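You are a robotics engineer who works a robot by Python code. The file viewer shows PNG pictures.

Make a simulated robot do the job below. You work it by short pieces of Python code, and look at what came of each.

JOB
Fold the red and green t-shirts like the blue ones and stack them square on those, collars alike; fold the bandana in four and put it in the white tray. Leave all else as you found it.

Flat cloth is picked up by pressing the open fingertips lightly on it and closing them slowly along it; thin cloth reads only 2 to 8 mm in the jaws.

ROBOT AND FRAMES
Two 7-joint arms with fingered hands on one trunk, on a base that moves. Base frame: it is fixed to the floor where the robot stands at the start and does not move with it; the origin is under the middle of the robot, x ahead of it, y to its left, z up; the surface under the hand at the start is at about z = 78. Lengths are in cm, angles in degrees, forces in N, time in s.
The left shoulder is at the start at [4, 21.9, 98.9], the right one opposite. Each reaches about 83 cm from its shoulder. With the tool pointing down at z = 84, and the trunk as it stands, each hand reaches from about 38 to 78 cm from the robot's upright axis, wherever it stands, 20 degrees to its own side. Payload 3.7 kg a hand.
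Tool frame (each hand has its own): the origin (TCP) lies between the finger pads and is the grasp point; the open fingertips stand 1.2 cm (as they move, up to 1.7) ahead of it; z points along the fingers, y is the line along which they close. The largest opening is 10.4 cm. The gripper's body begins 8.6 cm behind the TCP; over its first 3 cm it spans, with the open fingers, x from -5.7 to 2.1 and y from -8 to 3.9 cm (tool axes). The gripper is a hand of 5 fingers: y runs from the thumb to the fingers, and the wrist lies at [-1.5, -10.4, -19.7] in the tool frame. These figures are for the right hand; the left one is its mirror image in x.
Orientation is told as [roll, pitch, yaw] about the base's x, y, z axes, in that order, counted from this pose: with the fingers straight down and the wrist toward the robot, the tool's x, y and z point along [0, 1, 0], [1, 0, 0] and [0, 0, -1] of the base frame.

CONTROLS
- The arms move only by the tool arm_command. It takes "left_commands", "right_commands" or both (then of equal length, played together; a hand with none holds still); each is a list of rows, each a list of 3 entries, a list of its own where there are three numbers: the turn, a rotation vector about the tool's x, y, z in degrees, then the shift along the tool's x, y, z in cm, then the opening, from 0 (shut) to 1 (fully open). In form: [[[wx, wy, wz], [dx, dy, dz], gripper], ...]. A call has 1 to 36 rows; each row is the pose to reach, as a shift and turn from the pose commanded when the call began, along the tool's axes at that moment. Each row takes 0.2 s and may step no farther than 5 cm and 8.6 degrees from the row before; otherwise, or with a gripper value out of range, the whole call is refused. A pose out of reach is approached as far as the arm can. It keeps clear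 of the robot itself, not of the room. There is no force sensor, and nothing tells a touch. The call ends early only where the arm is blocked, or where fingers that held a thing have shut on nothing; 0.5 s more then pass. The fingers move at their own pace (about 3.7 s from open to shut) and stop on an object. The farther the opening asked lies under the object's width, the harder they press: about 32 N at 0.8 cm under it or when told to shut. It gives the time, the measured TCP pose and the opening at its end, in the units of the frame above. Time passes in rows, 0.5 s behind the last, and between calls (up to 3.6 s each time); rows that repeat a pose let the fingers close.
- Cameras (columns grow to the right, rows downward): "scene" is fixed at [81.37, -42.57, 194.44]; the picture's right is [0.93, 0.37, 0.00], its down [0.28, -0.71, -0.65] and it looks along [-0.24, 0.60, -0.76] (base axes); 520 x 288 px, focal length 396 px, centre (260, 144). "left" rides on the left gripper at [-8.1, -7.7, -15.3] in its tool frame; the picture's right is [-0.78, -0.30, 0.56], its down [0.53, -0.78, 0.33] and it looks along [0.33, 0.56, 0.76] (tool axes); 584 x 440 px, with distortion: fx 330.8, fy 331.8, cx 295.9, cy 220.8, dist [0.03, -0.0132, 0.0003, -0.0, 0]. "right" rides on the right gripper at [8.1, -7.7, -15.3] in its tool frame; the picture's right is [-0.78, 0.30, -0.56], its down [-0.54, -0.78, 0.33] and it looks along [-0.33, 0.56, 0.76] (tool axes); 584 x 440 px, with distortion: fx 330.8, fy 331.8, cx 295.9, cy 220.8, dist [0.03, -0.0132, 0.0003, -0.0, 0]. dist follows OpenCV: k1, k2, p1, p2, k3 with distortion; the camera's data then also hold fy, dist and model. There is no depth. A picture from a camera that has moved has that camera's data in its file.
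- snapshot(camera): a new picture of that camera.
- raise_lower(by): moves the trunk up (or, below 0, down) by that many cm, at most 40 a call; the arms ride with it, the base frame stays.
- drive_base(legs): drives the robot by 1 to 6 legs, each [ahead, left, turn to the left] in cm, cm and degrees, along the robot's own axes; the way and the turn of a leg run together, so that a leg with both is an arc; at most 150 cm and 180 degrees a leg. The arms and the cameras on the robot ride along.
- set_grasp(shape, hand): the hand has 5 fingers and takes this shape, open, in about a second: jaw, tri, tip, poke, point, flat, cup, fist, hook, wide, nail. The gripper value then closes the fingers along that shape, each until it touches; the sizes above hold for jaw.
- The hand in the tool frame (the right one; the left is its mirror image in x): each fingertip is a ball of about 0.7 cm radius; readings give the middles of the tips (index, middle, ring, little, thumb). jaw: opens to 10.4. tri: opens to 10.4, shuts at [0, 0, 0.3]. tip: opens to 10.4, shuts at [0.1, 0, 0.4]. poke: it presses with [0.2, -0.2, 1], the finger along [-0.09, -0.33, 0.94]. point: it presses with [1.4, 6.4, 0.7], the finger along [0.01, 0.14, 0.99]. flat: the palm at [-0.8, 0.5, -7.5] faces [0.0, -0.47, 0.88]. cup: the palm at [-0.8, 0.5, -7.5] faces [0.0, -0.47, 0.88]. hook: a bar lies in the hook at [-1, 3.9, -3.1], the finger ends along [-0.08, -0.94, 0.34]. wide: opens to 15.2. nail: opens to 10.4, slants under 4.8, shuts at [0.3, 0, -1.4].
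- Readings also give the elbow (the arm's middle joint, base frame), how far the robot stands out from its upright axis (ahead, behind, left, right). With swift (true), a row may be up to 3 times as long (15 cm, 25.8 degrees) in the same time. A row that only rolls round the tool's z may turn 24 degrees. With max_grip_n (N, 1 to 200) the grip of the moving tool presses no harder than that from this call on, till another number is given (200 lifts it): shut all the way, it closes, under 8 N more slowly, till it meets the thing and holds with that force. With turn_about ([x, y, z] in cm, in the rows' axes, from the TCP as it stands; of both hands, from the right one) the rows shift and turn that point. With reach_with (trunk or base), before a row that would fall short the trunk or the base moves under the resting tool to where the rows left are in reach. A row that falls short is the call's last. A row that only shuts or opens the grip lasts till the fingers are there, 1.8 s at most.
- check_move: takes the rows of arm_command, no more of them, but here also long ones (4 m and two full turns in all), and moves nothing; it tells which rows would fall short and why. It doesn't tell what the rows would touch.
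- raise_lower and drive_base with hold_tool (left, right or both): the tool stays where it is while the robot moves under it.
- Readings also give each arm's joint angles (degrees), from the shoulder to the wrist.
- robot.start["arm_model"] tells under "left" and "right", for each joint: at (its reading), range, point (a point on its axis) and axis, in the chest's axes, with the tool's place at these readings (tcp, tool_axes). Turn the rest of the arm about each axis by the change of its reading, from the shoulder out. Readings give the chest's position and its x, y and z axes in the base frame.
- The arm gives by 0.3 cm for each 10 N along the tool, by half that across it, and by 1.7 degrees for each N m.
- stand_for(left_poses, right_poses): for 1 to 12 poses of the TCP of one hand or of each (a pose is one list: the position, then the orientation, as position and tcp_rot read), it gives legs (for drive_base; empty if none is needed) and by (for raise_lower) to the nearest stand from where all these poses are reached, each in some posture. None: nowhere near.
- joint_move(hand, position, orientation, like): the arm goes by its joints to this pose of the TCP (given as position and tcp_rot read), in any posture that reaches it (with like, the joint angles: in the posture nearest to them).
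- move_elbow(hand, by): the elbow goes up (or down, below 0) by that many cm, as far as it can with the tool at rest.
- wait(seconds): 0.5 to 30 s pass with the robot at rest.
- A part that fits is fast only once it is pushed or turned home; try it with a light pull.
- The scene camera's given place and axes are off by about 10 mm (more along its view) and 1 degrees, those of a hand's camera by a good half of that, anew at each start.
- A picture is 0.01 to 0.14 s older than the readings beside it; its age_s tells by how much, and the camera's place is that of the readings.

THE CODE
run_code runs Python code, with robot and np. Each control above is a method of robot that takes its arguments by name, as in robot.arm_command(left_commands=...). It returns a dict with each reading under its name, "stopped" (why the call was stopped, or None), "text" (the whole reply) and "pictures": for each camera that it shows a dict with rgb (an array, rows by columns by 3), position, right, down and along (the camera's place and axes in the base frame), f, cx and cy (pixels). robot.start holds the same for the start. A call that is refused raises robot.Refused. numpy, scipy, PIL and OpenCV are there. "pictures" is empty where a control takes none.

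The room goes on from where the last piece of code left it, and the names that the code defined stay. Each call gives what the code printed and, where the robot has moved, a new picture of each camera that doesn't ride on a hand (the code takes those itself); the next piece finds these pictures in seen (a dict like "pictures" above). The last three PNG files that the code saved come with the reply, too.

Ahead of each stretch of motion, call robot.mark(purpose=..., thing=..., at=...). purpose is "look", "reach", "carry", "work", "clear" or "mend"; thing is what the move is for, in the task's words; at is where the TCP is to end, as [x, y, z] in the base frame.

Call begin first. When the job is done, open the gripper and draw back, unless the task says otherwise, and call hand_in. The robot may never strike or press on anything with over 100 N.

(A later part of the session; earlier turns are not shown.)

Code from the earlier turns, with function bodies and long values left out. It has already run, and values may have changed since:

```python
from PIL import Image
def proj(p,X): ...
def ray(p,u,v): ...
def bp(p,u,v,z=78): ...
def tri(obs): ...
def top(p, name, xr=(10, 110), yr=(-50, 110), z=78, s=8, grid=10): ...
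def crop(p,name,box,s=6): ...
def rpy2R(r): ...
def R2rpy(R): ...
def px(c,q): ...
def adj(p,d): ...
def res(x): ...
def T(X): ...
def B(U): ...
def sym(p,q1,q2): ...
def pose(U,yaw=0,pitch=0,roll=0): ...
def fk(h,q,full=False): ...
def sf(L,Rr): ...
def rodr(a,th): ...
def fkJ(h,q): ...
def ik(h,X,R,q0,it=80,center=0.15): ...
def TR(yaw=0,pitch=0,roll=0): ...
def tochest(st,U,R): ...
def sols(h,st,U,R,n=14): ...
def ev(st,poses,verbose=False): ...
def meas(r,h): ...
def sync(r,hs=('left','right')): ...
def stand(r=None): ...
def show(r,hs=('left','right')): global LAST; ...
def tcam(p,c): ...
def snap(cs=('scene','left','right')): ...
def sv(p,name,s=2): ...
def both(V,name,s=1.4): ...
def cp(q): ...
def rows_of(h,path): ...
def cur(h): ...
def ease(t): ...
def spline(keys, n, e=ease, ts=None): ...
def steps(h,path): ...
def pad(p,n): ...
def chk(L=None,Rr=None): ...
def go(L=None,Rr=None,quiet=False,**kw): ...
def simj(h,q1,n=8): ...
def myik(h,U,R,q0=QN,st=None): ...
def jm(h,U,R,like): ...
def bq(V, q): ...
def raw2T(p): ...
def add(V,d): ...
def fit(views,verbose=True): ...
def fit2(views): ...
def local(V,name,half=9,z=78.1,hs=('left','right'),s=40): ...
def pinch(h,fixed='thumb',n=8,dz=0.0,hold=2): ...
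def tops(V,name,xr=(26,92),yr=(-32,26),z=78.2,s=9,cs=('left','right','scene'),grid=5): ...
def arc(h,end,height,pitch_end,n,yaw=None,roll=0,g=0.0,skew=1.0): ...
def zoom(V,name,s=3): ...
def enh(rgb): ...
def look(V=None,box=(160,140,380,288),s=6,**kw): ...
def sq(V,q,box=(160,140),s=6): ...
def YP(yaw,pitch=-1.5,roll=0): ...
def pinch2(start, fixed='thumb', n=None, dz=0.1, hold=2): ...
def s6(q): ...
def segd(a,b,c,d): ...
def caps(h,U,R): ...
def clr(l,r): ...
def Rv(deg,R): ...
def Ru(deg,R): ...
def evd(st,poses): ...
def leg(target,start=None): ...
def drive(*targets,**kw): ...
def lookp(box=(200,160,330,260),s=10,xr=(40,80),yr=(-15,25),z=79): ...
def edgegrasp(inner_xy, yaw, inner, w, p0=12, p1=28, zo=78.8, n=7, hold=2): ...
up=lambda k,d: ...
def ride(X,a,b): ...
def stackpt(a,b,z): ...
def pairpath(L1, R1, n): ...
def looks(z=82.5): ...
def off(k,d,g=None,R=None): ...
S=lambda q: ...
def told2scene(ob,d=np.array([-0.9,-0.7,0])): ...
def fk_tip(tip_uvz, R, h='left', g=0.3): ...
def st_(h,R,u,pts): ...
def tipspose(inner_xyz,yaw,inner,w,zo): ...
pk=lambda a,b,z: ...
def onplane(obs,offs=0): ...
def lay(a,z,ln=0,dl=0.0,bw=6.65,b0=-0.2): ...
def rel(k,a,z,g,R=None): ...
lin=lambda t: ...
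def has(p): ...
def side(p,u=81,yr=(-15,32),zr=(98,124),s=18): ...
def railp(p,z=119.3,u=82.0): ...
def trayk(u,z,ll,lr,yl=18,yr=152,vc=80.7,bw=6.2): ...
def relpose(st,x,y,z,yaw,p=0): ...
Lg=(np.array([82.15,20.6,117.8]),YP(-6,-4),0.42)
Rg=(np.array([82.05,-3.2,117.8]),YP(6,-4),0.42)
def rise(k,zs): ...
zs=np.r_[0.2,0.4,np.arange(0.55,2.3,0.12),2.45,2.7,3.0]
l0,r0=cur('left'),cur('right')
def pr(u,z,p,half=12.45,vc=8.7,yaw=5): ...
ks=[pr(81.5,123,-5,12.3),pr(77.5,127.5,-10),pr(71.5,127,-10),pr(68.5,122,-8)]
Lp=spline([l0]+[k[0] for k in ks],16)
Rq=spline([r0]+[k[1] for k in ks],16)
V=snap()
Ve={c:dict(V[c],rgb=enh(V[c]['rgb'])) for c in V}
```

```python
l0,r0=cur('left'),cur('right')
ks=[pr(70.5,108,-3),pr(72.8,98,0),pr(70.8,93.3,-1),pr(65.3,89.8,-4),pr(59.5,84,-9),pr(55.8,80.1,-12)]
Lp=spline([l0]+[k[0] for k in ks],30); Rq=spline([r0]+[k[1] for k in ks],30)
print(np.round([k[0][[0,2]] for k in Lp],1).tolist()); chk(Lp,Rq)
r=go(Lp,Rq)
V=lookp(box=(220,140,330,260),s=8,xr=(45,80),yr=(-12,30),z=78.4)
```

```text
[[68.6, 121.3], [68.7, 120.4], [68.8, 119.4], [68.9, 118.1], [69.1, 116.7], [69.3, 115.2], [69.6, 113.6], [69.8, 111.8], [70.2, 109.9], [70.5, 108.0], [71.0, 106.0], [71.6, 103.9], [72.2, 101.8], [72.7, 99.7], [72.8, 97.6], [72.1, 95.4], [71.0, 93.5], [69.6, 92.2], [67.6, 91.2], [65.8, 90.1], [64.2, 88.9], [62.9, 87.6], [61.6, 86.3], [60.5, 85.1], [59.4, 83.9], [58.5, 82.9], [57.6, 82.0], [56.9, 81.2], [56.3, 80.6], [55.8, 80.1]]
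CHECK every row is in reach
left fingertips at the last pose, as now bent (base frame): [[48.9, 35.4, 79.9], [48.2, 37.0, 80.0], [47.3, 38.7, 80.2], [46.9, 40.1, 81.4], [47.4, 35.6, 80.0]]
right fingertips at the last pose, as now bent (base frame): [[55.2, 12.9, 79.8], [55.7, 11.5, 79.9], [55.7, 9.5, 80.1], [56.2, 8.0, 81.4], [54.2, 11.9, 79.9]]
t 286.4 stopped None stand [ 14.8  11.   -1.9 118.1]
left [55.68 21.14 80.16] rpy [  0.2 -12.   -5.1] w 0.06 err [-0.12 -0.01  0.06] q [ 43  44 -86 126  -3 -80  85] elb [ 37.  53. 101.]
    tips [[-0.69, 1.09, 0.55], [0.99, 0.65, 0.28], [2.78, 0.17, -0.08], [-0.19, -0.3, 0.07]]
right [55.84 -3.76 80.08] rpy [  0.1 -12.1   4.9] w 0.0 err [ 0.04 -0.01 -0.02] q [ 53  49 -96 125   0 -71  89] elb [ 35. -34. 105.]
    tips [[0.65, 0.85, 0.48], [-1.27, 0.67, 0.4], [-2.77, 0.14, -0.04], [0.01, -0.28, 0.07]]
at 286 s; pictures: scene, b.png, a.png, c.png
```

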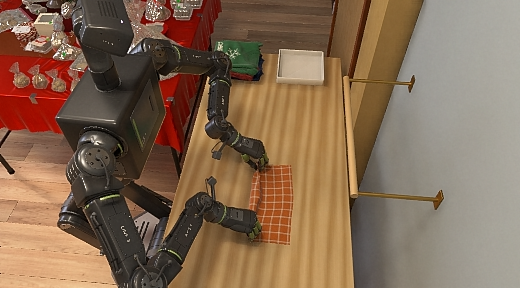

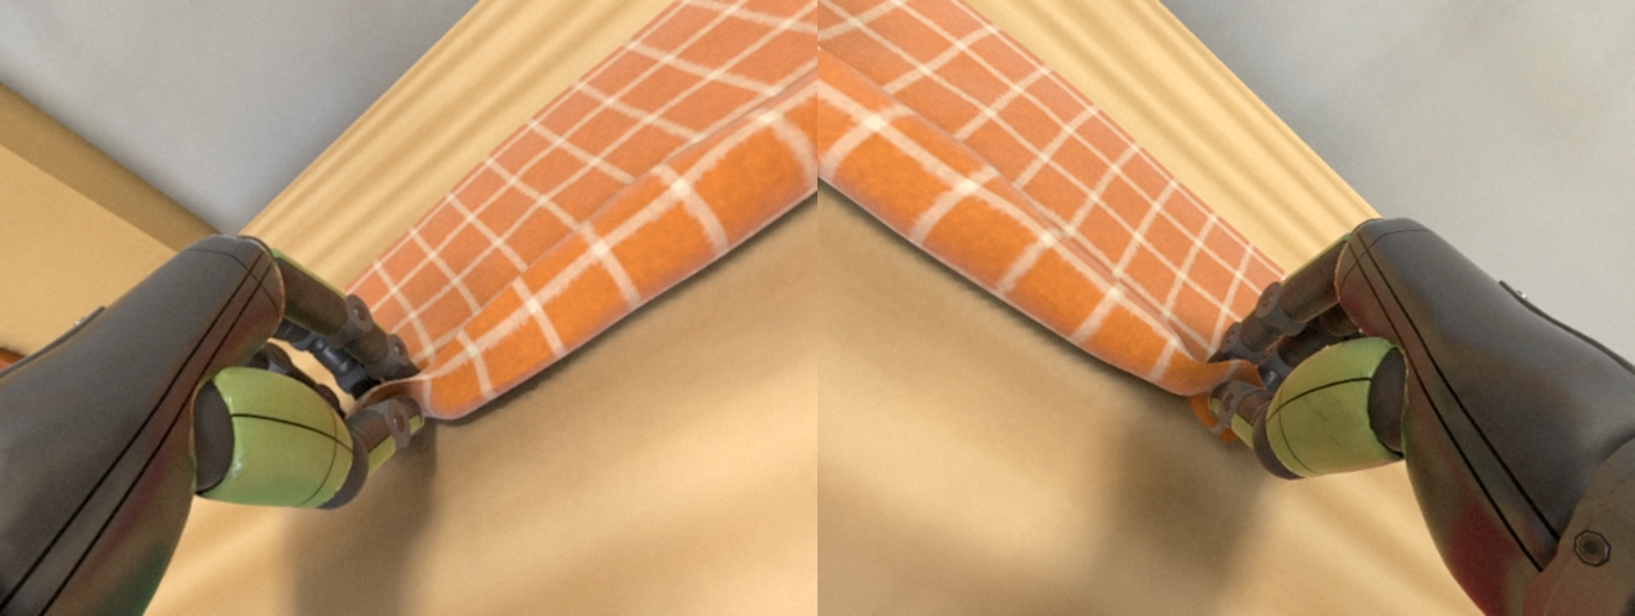

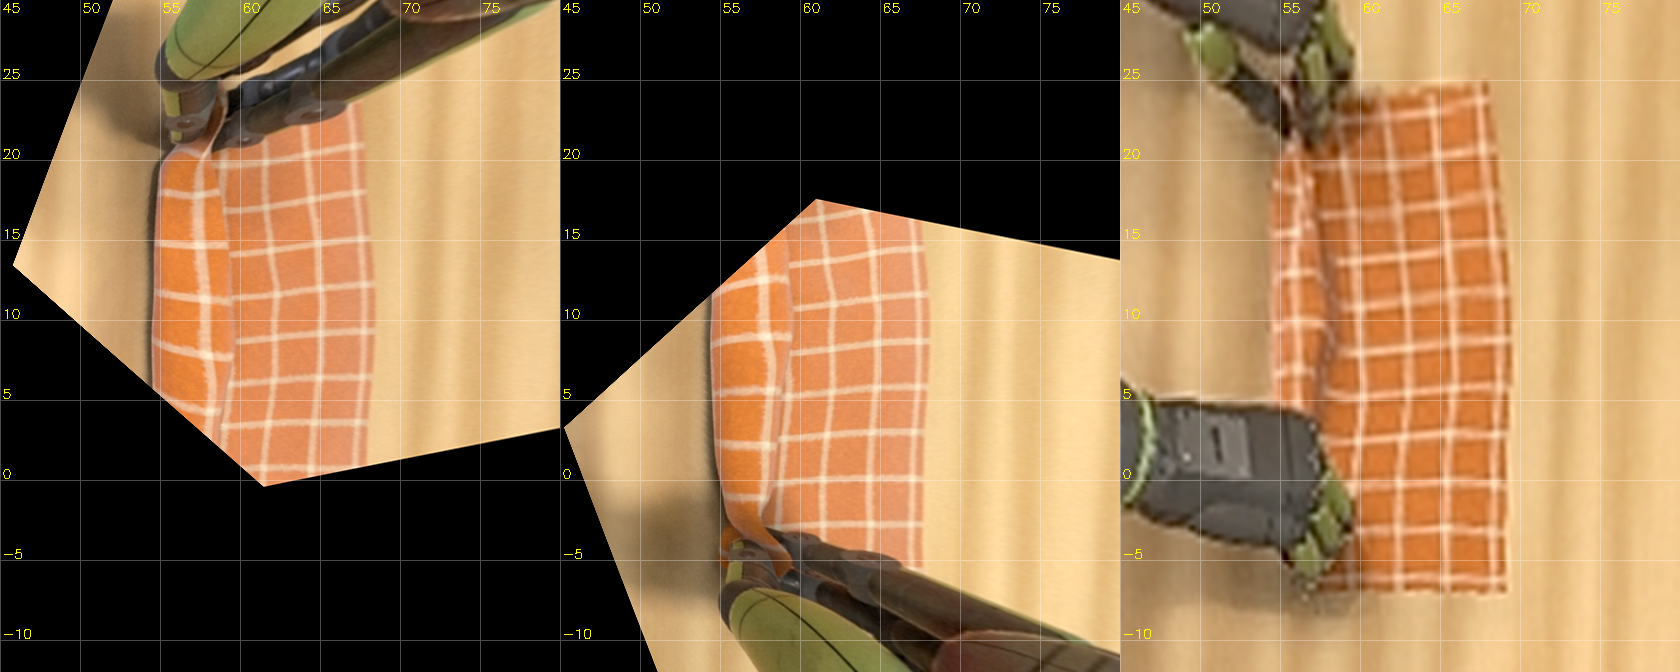

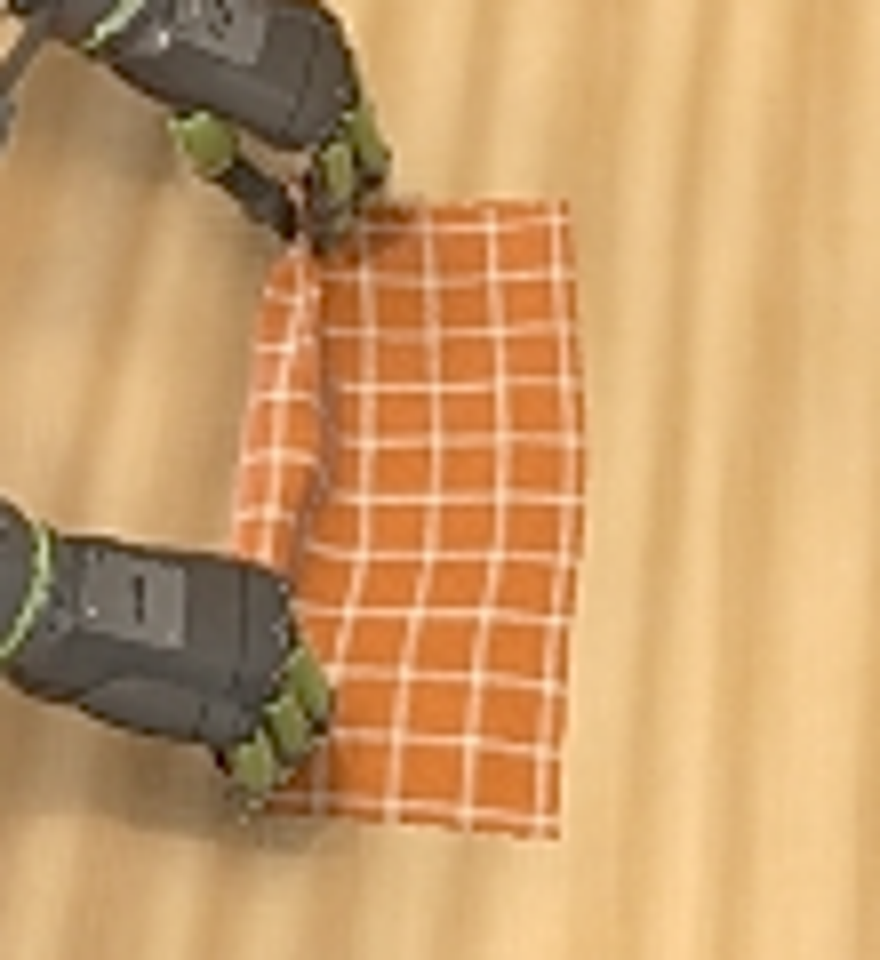

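```python
l0,r0=cur('left'),cur('right')
def rl(k,du,dz,g,R=None): return (k[0]+[du,0,dz],k[1] if R is None else R,g)
P={}
for h,k in (('left',l0),('right',r0)):
    a,b,c=rl(k,-1.0,-0.2,0.0),rl(k,-2.4,-0.25,0.26),rl(k,-5.0,-0.25,0.26)
    P[h]=spline([k,a],2,e=lin)+spline([a,b],6,e=lin)+spline([b,c],5,e=lin)
HL=(np.array([62,17,90.]),YP(-38,-3),0.34); HR=(np.array([54,1,89.]),YP(36,-3),0.34)
P['left']+=spline([P['left'][-1],rl(l0,-5,3.5,0.28),HL],9); P['right']+=spline([P['right'][-1],rl(r0,-5.2,3.5,0.28),HR],9)
print(min(clr(x,y) for x,y in zip(P['left'],P['right'])),steps('left',P['left'])); chk(P['left'],P['right'])
robot.mark(purpose='clear',thing='bandana',at=list(B(HL[0])))
r=go(P['left'],P['right'])
V=lookp(box=(220,140,330,260),s=8,xr=(45,80),yr=(-12,30),z=78.4)
```

```text
4.051189964926211 (np.float64(2.79561498679883), np.float64(6.391985363084829))
CHECK every row is in reach
left fingertips at the last pose, as now bent (base frame): [[55.5, 32.6, 89.6], [55.8, 34.3, 89.8], [56.0, 36.2, 90.0], [56.6, 37.5, 91.2], [54.4, 33.6, 89.9]]
right fingertips at the last pose, as now bent (base frame): [[51.6, 17.0, 88.6], [53.0, 15.8, 88.7], [53.7, 14.5, 89.0], [55.1, 13.6, 90.2], [51.4, 15.8, 88.9]]
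t 291.9 stopped None stand [ 14.9  11.   -1.9 118. ]
left [61.93 16.97 90.11] rpy [  0.1  -3.1 -37.8] w 3.49 err [-0.07 -0.03  0.11] q [ 68  44 -81 116  48 -59  41] elb [ 43.  53. 109.]
    tips [[-0.62, 2.37, 0.45], [1.09, 2.34, 0.41], [2.64, 2.54, 0.02], [0.05, -2.51, 0.33]]
right [53.98  0.88 88.95] rpy [-0.  -3.2 35.9] w 3.46 err [-0.02 -0.12 -0.05] q [ 74  51 -94 130  40 -56  54] elb [ 38. -35. 112.]
    tips [[0.59, 2.49, 0.43], [-1.1, 2.42, 0.41], [-2.81, 2.45, -0.07], [-0.16, -2.5, 0.33]]
at 292 s; pictures: scene, b.png, a.png, c.png
```

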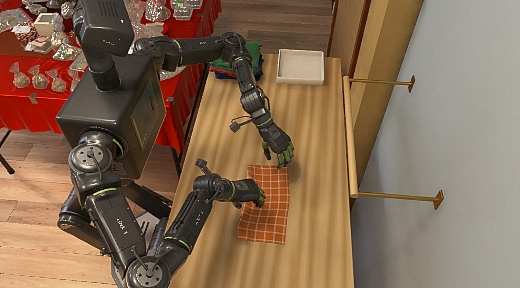

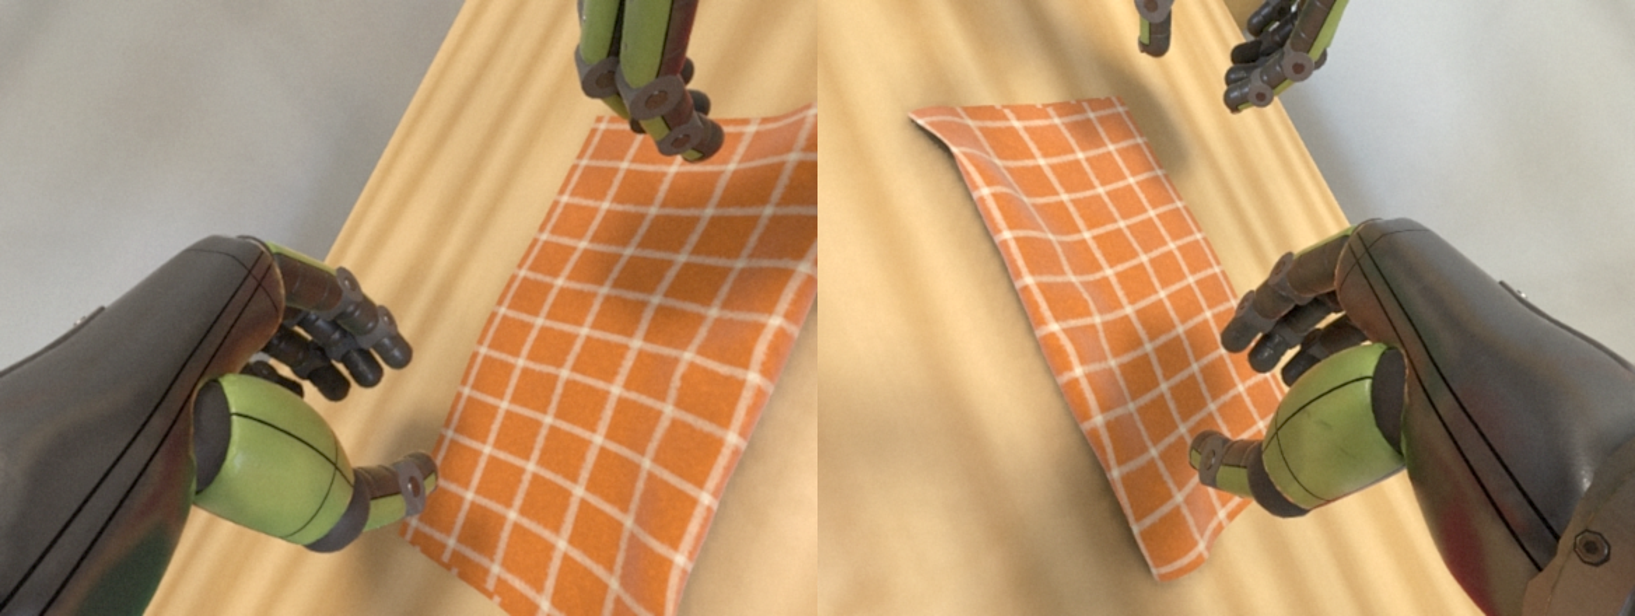

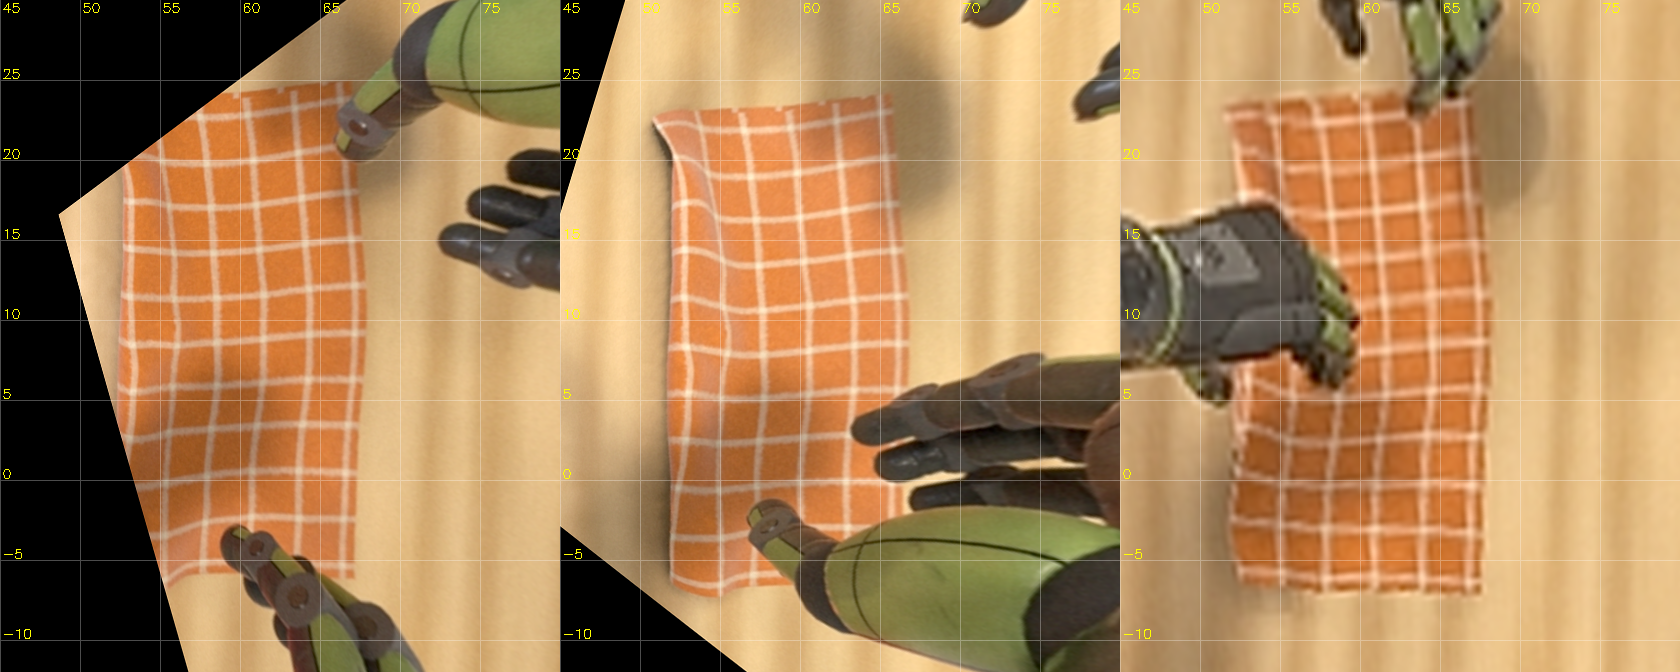

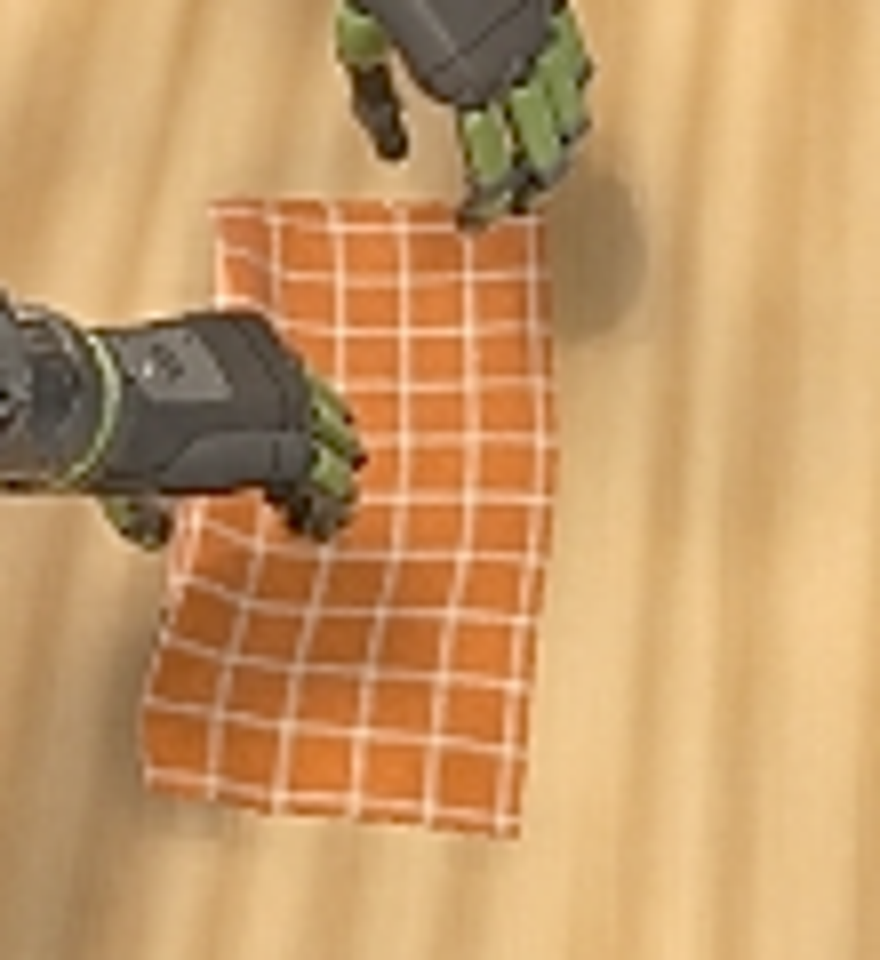

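```python
for yl,yr in [(-72,62),(-76,68),(-80,72),(-76,74)]:
    a=(np.array([65.0,9.1,78.8]),YP(yl,-3.5),0.36); b=(np.array([53.8,8.2,78.9]),YP(yr,-2),0.36)
    print(yl,yr,round(clr(a,b),1),round(clr(pinch2(a,None)[-1],pinch2(b,None)[-1]),1),ev(stand(),[('left',*a[:2]),('right',*b[:2])]))
Lg=(np.array([65.0,9.1,78.8]),YP(-76,-3.5),0.36); Rg=(np.array([53.8,8.2,78.9]),YP(68,-2),0.36)
Lp=spline([cur('left'),up(Lg,3.5)],9); Rq=spline([cur('right'),up(Rg,3.5)],9)
c=[clr(x,y) for x,y in zip(Lp,Rq)]; print(np.round(c,1)); chk(Lp,Rq); assert min(c)>1.5
robot.mark(purpose='reach',thing='bandana',at=list(B(Lg[0])))
r=go(Lp,Rq)
V=snap(); Ve={c:dict(V[c],rgb=enh(V[c]['rgb'])) for c in V}
both(Ve,'b.png'); local(Ve,'a.png',z=78.3)
```

```text
-72 62 2.9 3.2 [44, 34]
-76 68 2.9 3.1 [43, 36]
-80 72 2.9 3.0 [42, 37]
-76 74 2.9 3.0 [43, 38]
[10.3  9.5  7.9  6.2  4.8  3.8  3.1  2.8  2.9]
CHECK every row is in reach
left fingertips at the last pose, as now bent (base frame): [[60.5, 24.5, 82.1], [62.0, 25.4, 82.1], [63.4, 26.1, 82.5], [64.9, 26.8, 83.7], [58.7, 29.1, 81.9]]
right fingertips at the last pose, as now bent (base frame): [[49.0, 25.5, 82.1], [50.7, 25.2, 82.1], [52.4, 25.1, 82.5], [53.8, 25.1, 83.7], [49.2, 20.4, 82.0]]
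t 294.2 stopped None stand [ 15.   11.   -1.9 118. ]
left [64.96  9.05 82.27] rpy [  0.   -3.6 -76.1] w 3.68 err [-0.04 -0.05 -0.03] q [ 68  27 -87  83  87 -42 -26] elb [ 47.  44. 107.]
    tips [[-0.61, 2.49, 0.39], [1.05, 2.51, 0.44], [2.67, 2.63, 0.05], [0.01, -2.54, 0.3]]
right [53.83  8.12 82.32] rpy [-0.2 -2.2 67.9] w 3.65 err [ 0.03 -0.08 -0.08] q [  77   37 -107  112   59  -34   17] elb [ 43. -29. 112.]
    tips [[0.64, 2.55, 0.42], [-1.12, 2.5, 0.37], [-2.79, 2.67, -0.03], [0.02, -2.64, 0.29]]
at 294 s; pictures: scene, b.png, a.png
```

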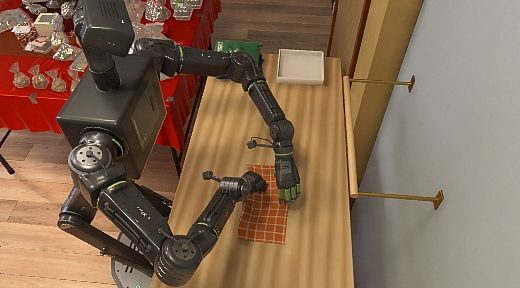

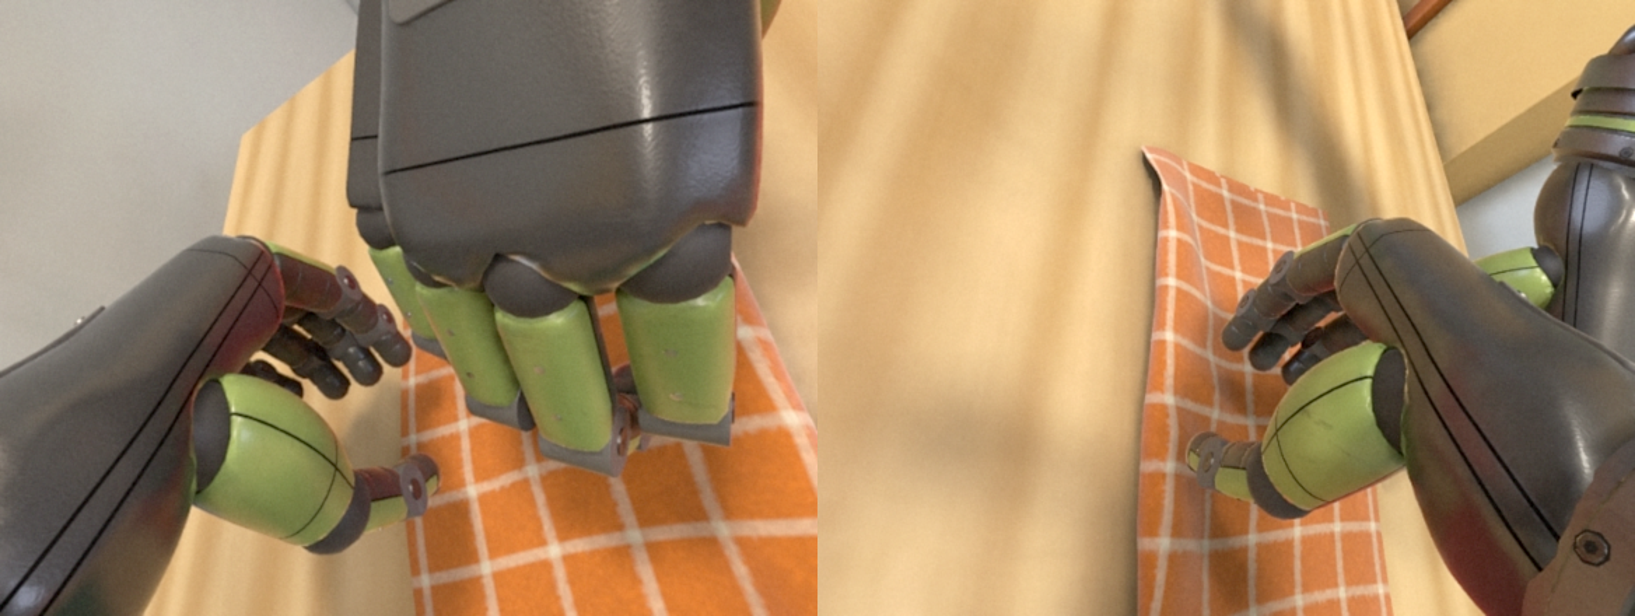

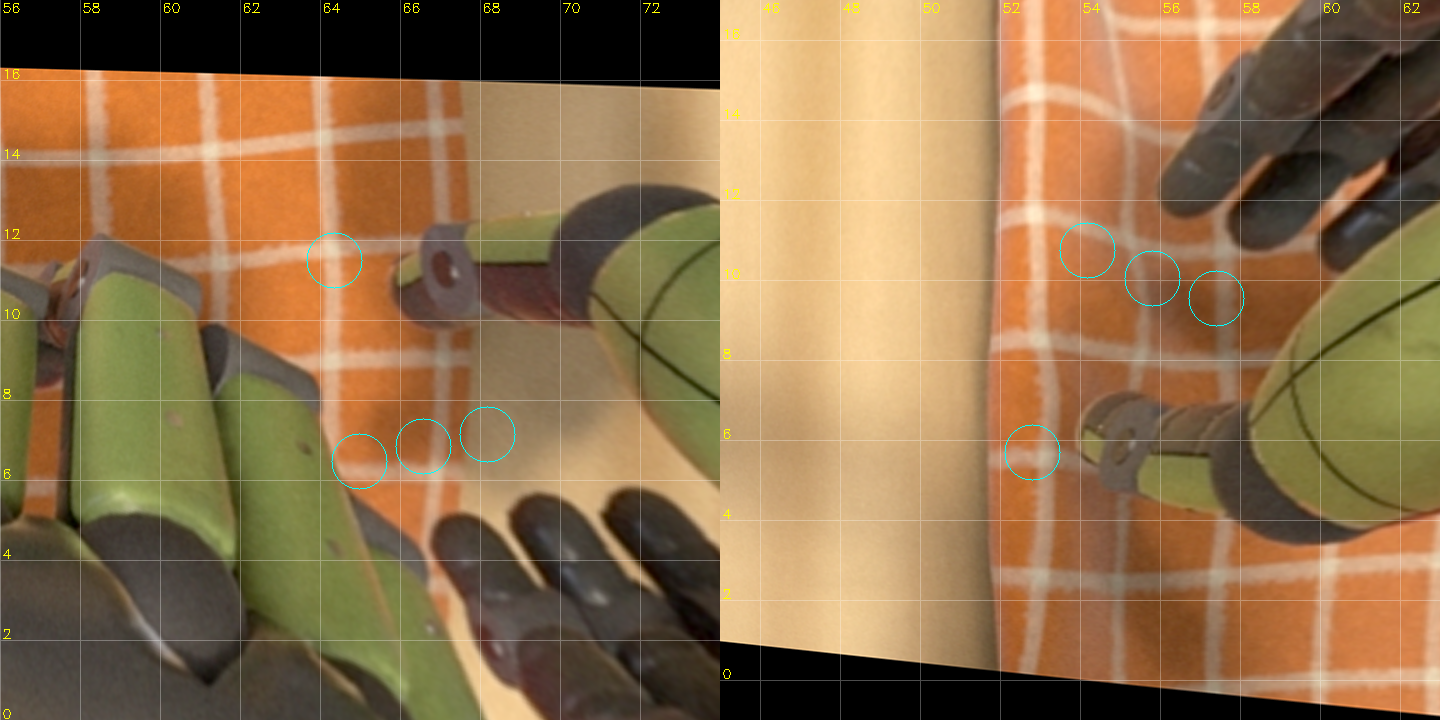

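```python
Lg=(np.array([65.1,9.05,78.75]),YP(-76,-3.5),0.36); Rg=(np.array([54.1,8.15,78.85]),YP(68,-2),0.36)
Lp=spline([cur('left'),Lg],5)+pinch2(Lg,None); Rq=spline([cur('right'),Rg],5)+pinch2(Rg,None)
print(min(clr(x,y) for x,y in zip(Lp,Rq)))
r=go(Lp,Rq)
l0,r0=cur('left'),cur('right')
robot.mark(purpose='work',thing='bandana',at=list(B(l0[0]+[0,0,18])))
r=go(spline([l0,up(l0,6)],6),spline([r0,up(r0,6)],6))
V=lookp(box=(220,140,330,260),s=8,xr=(45,80),yr=(-12,30),z=78.4)
```

```text
2.6581554882856926
t 300.7 stopped None stand [ 14.9  11.   -1.9 118.1]
left [64.94  9.5  79.05] rpy [  0.1  -3.7 -76.1] w 0.0 err [-0.03 -0.08  0.2 ] q [ 64  26 -87  79  88 -40 -30] elb [ 46.  44. 105.]
    tips [[-0.65, 0.43, 0.5], [1.15, -0.01, 0.45], [2.71, -0.11, 0.0], [0.13, 0.42, 0.2]]
right [53.92  7.67 79.08] rpy [-0.1 -2.4 67.9] w 0.32 err [0.02 0.03 0.13] q [  74   36 -109  108   56  -30   17] elb [ 43. -29. 110.]
    tips [[0.54, 0.92, 0.35], [-1.29, 0.86, 0.3], [-2.64, 0.53, 0.08], [-0.2, 0.37, -0.21]]
t 302.4 stopped None stand [ 15.   11.   -1.9 118.1]
left [64.93  9.57 84.94] rpy [  0.   -3.6 -76. ] w 0.0 err [-0.04 -0.02  0.09] q [ 69  29 -85  86  87 -45 -24] elb [ 47.  45. 108.]
    tips [[-0.77, 0.35, 0.32], [1.22, 0.28, 0.41], [2.74, 0.25, -0.01], [0.25, -0.38, 0.09]]
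right [53.87  7.54 84.94] rpy [-0.1 -2.1 67.9] w 0.32 err [-0.02 -0.1  -0.01] q [  81   38 -107  114   63  -35   16] elb [ 43. -30. 114.]
    tips [[0.54, 0.92, 0.35], [-1.29, 0.86, 0.3], [-2.64, 0.53, 0.08], [-0.2, 0.37, -0.21]]
at 302 s; pictures: scene, b.png, a.png, c.png
```

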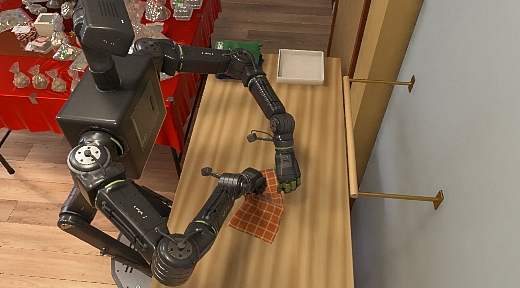

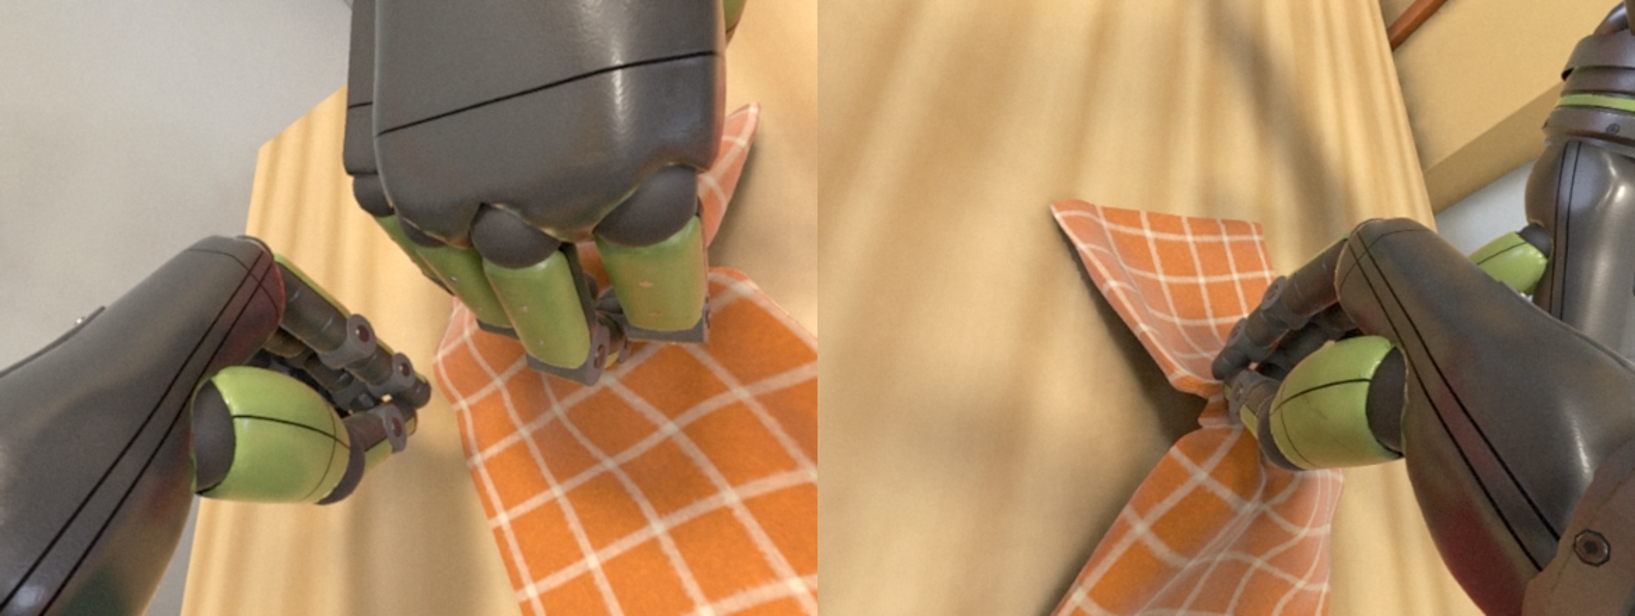

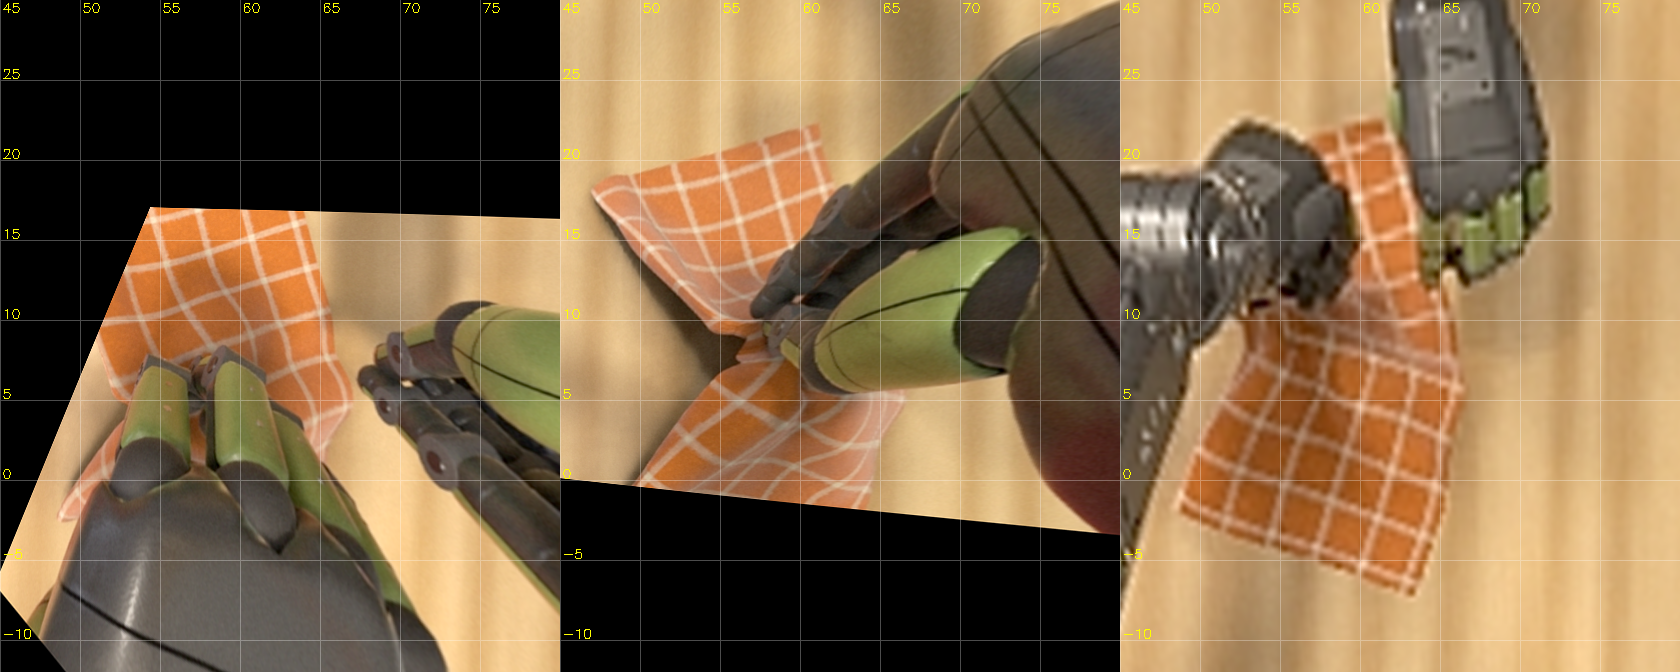

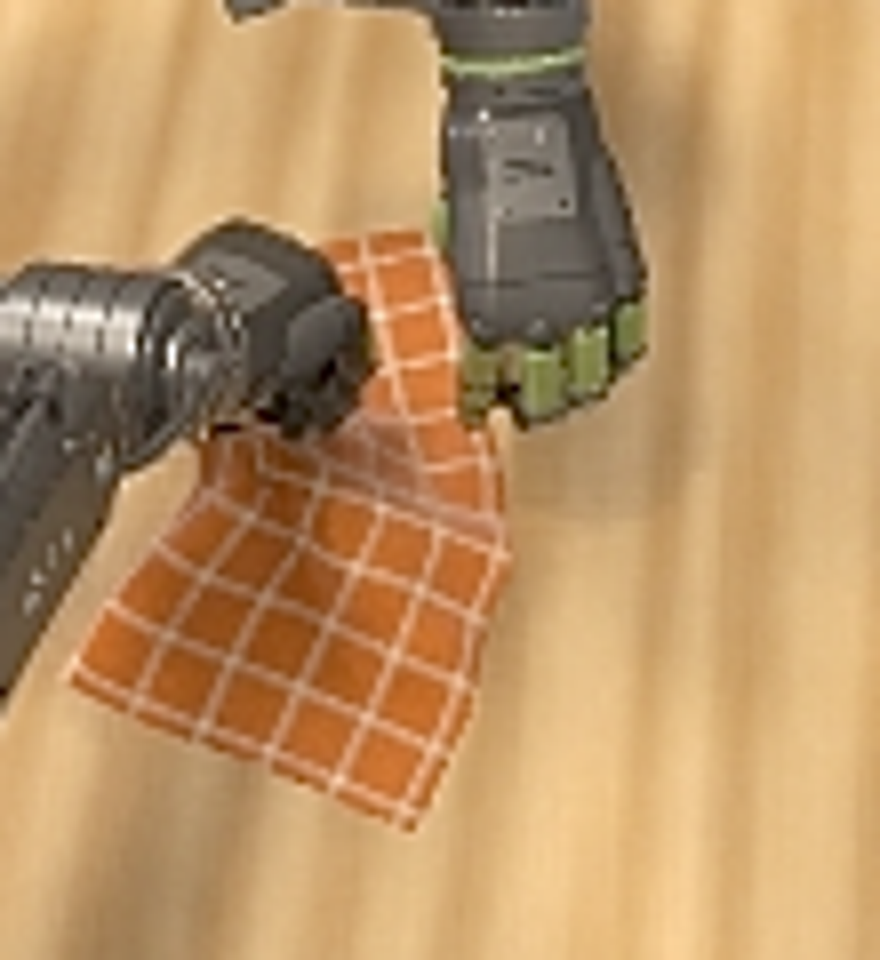

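```python
box=(220,140)
for nm,a,b in [('5edge',(437,362),(506,553)),('7A',(478,457),(487,459)),('7B',(548,424),(428,468)),('9B',(657,527),(392,370)),('8B',(612,464),(408,418))]:
    X,e=tri([bq(V,a),sq(V,b,box,8)]); print(nm,np.round(X,1),e)
Ve={c:dict(V[c],rgb=enh(V[c]['rgb'])) for c in V}
Image.fromarray(np.hstack([top(Ve['left'],None,xr=(56,72),yr=(-2,18),z=78.8,s=40,grid=2),top(Ve['scene'],None,xr=(56,72),yr=(-2,18),z=78.8,s=40,grid=2)])).save('a.png')
r0=cur('right')
for ul in (63.5,64,64.5):
  for dz,ln in ((0,0),(-2.5,0),(-2.5,-8)):
    a=(np.array([ul,7.8,78.7]),YP(-78,-1.5),0.5); b=(r0[0]+[0,0,dz],Ru(ln,r0[1]),0)
    print(ul,dz,ln,round(clr(a,b),1))
```

```text
5edge [66.2  5.4 79.3] [array([-0.2,  0.1]), array([-0.,  0.])]
7A [65.1 10.5 78.4] [array([-1. ,  0.8]), array([-0.2,  0.1])]
7B [62.   9.8 78. ] [array([-8.9,  5.1]), array([-1.8,  0.6])]
9B [59.4 14.6 78. ] [array([-23.1,   9.7]), array([-3.6,  0.8])]
8B [60.3 12.1 78. ] [array([-20.1,   9.5]), array([-3.6,  0.9])]
63.5 0 0 1.1
63.5 -2.5 0 1.0
63.5 -2.5 -8 1.8
64 0 0 1.0
64 -2.5 0 1.5
64 -2.5 -8 1.7
64.5 0 0 0.9
64.5 -2.5 0 1.9
64.5 -2.5 -8 1.7
at 302 s; pictures: a.png
```

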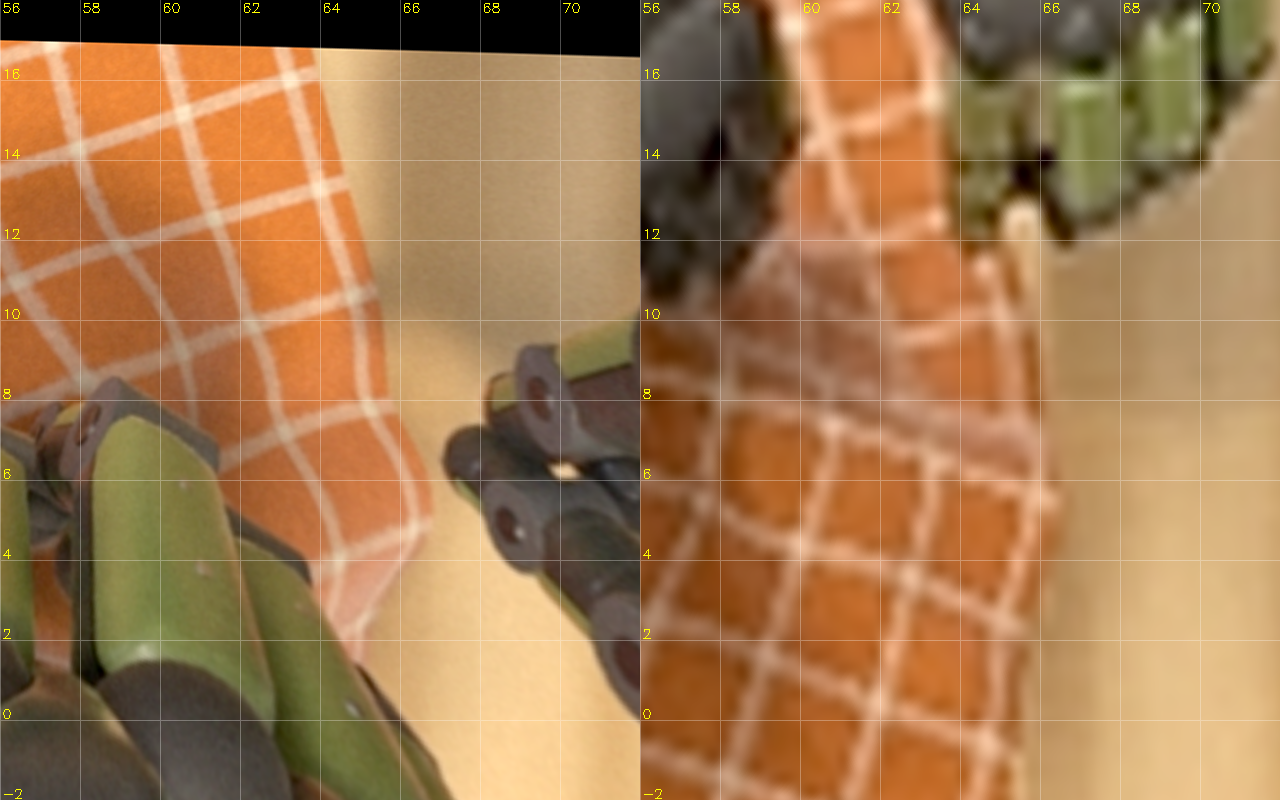

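```python
r0=cur('right'); l0=cur('left')
R1=(np.array([52.9,7.65,81.8]),Ru(-6,r0[1]),0.0); L1=(np.array([63.8,7.8,83.0]),YP(-78,-1.4),0.45)
Lp=spline([l0,L1],9,e=lin); Rq=spline([r0,R1],9)
c=[clr(x,y) for x,y in zip(Lp,Rq)]; print(np.round(c,1),clr(up(L1,-4.3),R1)); chk(Lp,Rq)
robot.mark(purpose='mend',thing='bandana',at=list(B(L1[0]-[0,0,4.3])))
r=go(Lp,Rq)
V=snap(); Ve={c:dict(V[c],rgb=enh(V[c]['rgb'])) for c in V}
both(Ve,'b.png'); local(Ve,'a.png',z=78.6,hs=('left',)); crop(Ve['scene'],'c.png',(220,140,330,260),8)
```

```text
[2.8 2.8 2.9 3.1 3.2 3.3 3.5 3.5 3.5] 2.05103183623972
CHECK every row is in reach
left fingertips at the last pose, as now bent (base frame): [[58.5, 24.8, 82.6], [60.3, 25.6, 82.6], [61.6, 26.3, 83.0], [63.1, 26.8, 84.2], [59.0, 25.8, 82.9]]
right fingertips at the last pose, as now bent (base frame): [[48.3, 23.1, 81.6], [50.0, 22.9, 81.7], [51.4, 22.3, 82.0], [52.8, 22.2, 83.5], [48.9, 22.5, 82.1]]
t 305.1 stopped None stand [ 15.   11.   -1.9 118. ]
left [63.83  7.75 83.  ] rpy [  0.   -1.4 -78. ] w 4.51 err [ 0.03 -0.05  0.  ] q [ 69  25 -88  84  86 -45 -23] elb [ 47.  43. 108.]
    tips [[-0.61, 2.97, 0.39], [1.12, 2.98, 0.37], [2.68, 3.06, -0.05], [-0.04, -3.03, 0.26]]
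right [52.91  7.59 81.87] rpy [-5.6 -4.3 68.3] w 0.32 err [ 0.01 -0.06  0.07] q [  72   40 -104  117   43  -36   24] elb [ 42. -31. 110.]
    tips [[0.54, 0.95, 0.41], [-1.29, 0.86, 0.3], [-2.64, 0.53, 0.08], [-0.2, 0.37, -0.21]]
at 305 s; pictures: scene, b.png, a.png, c.png
```

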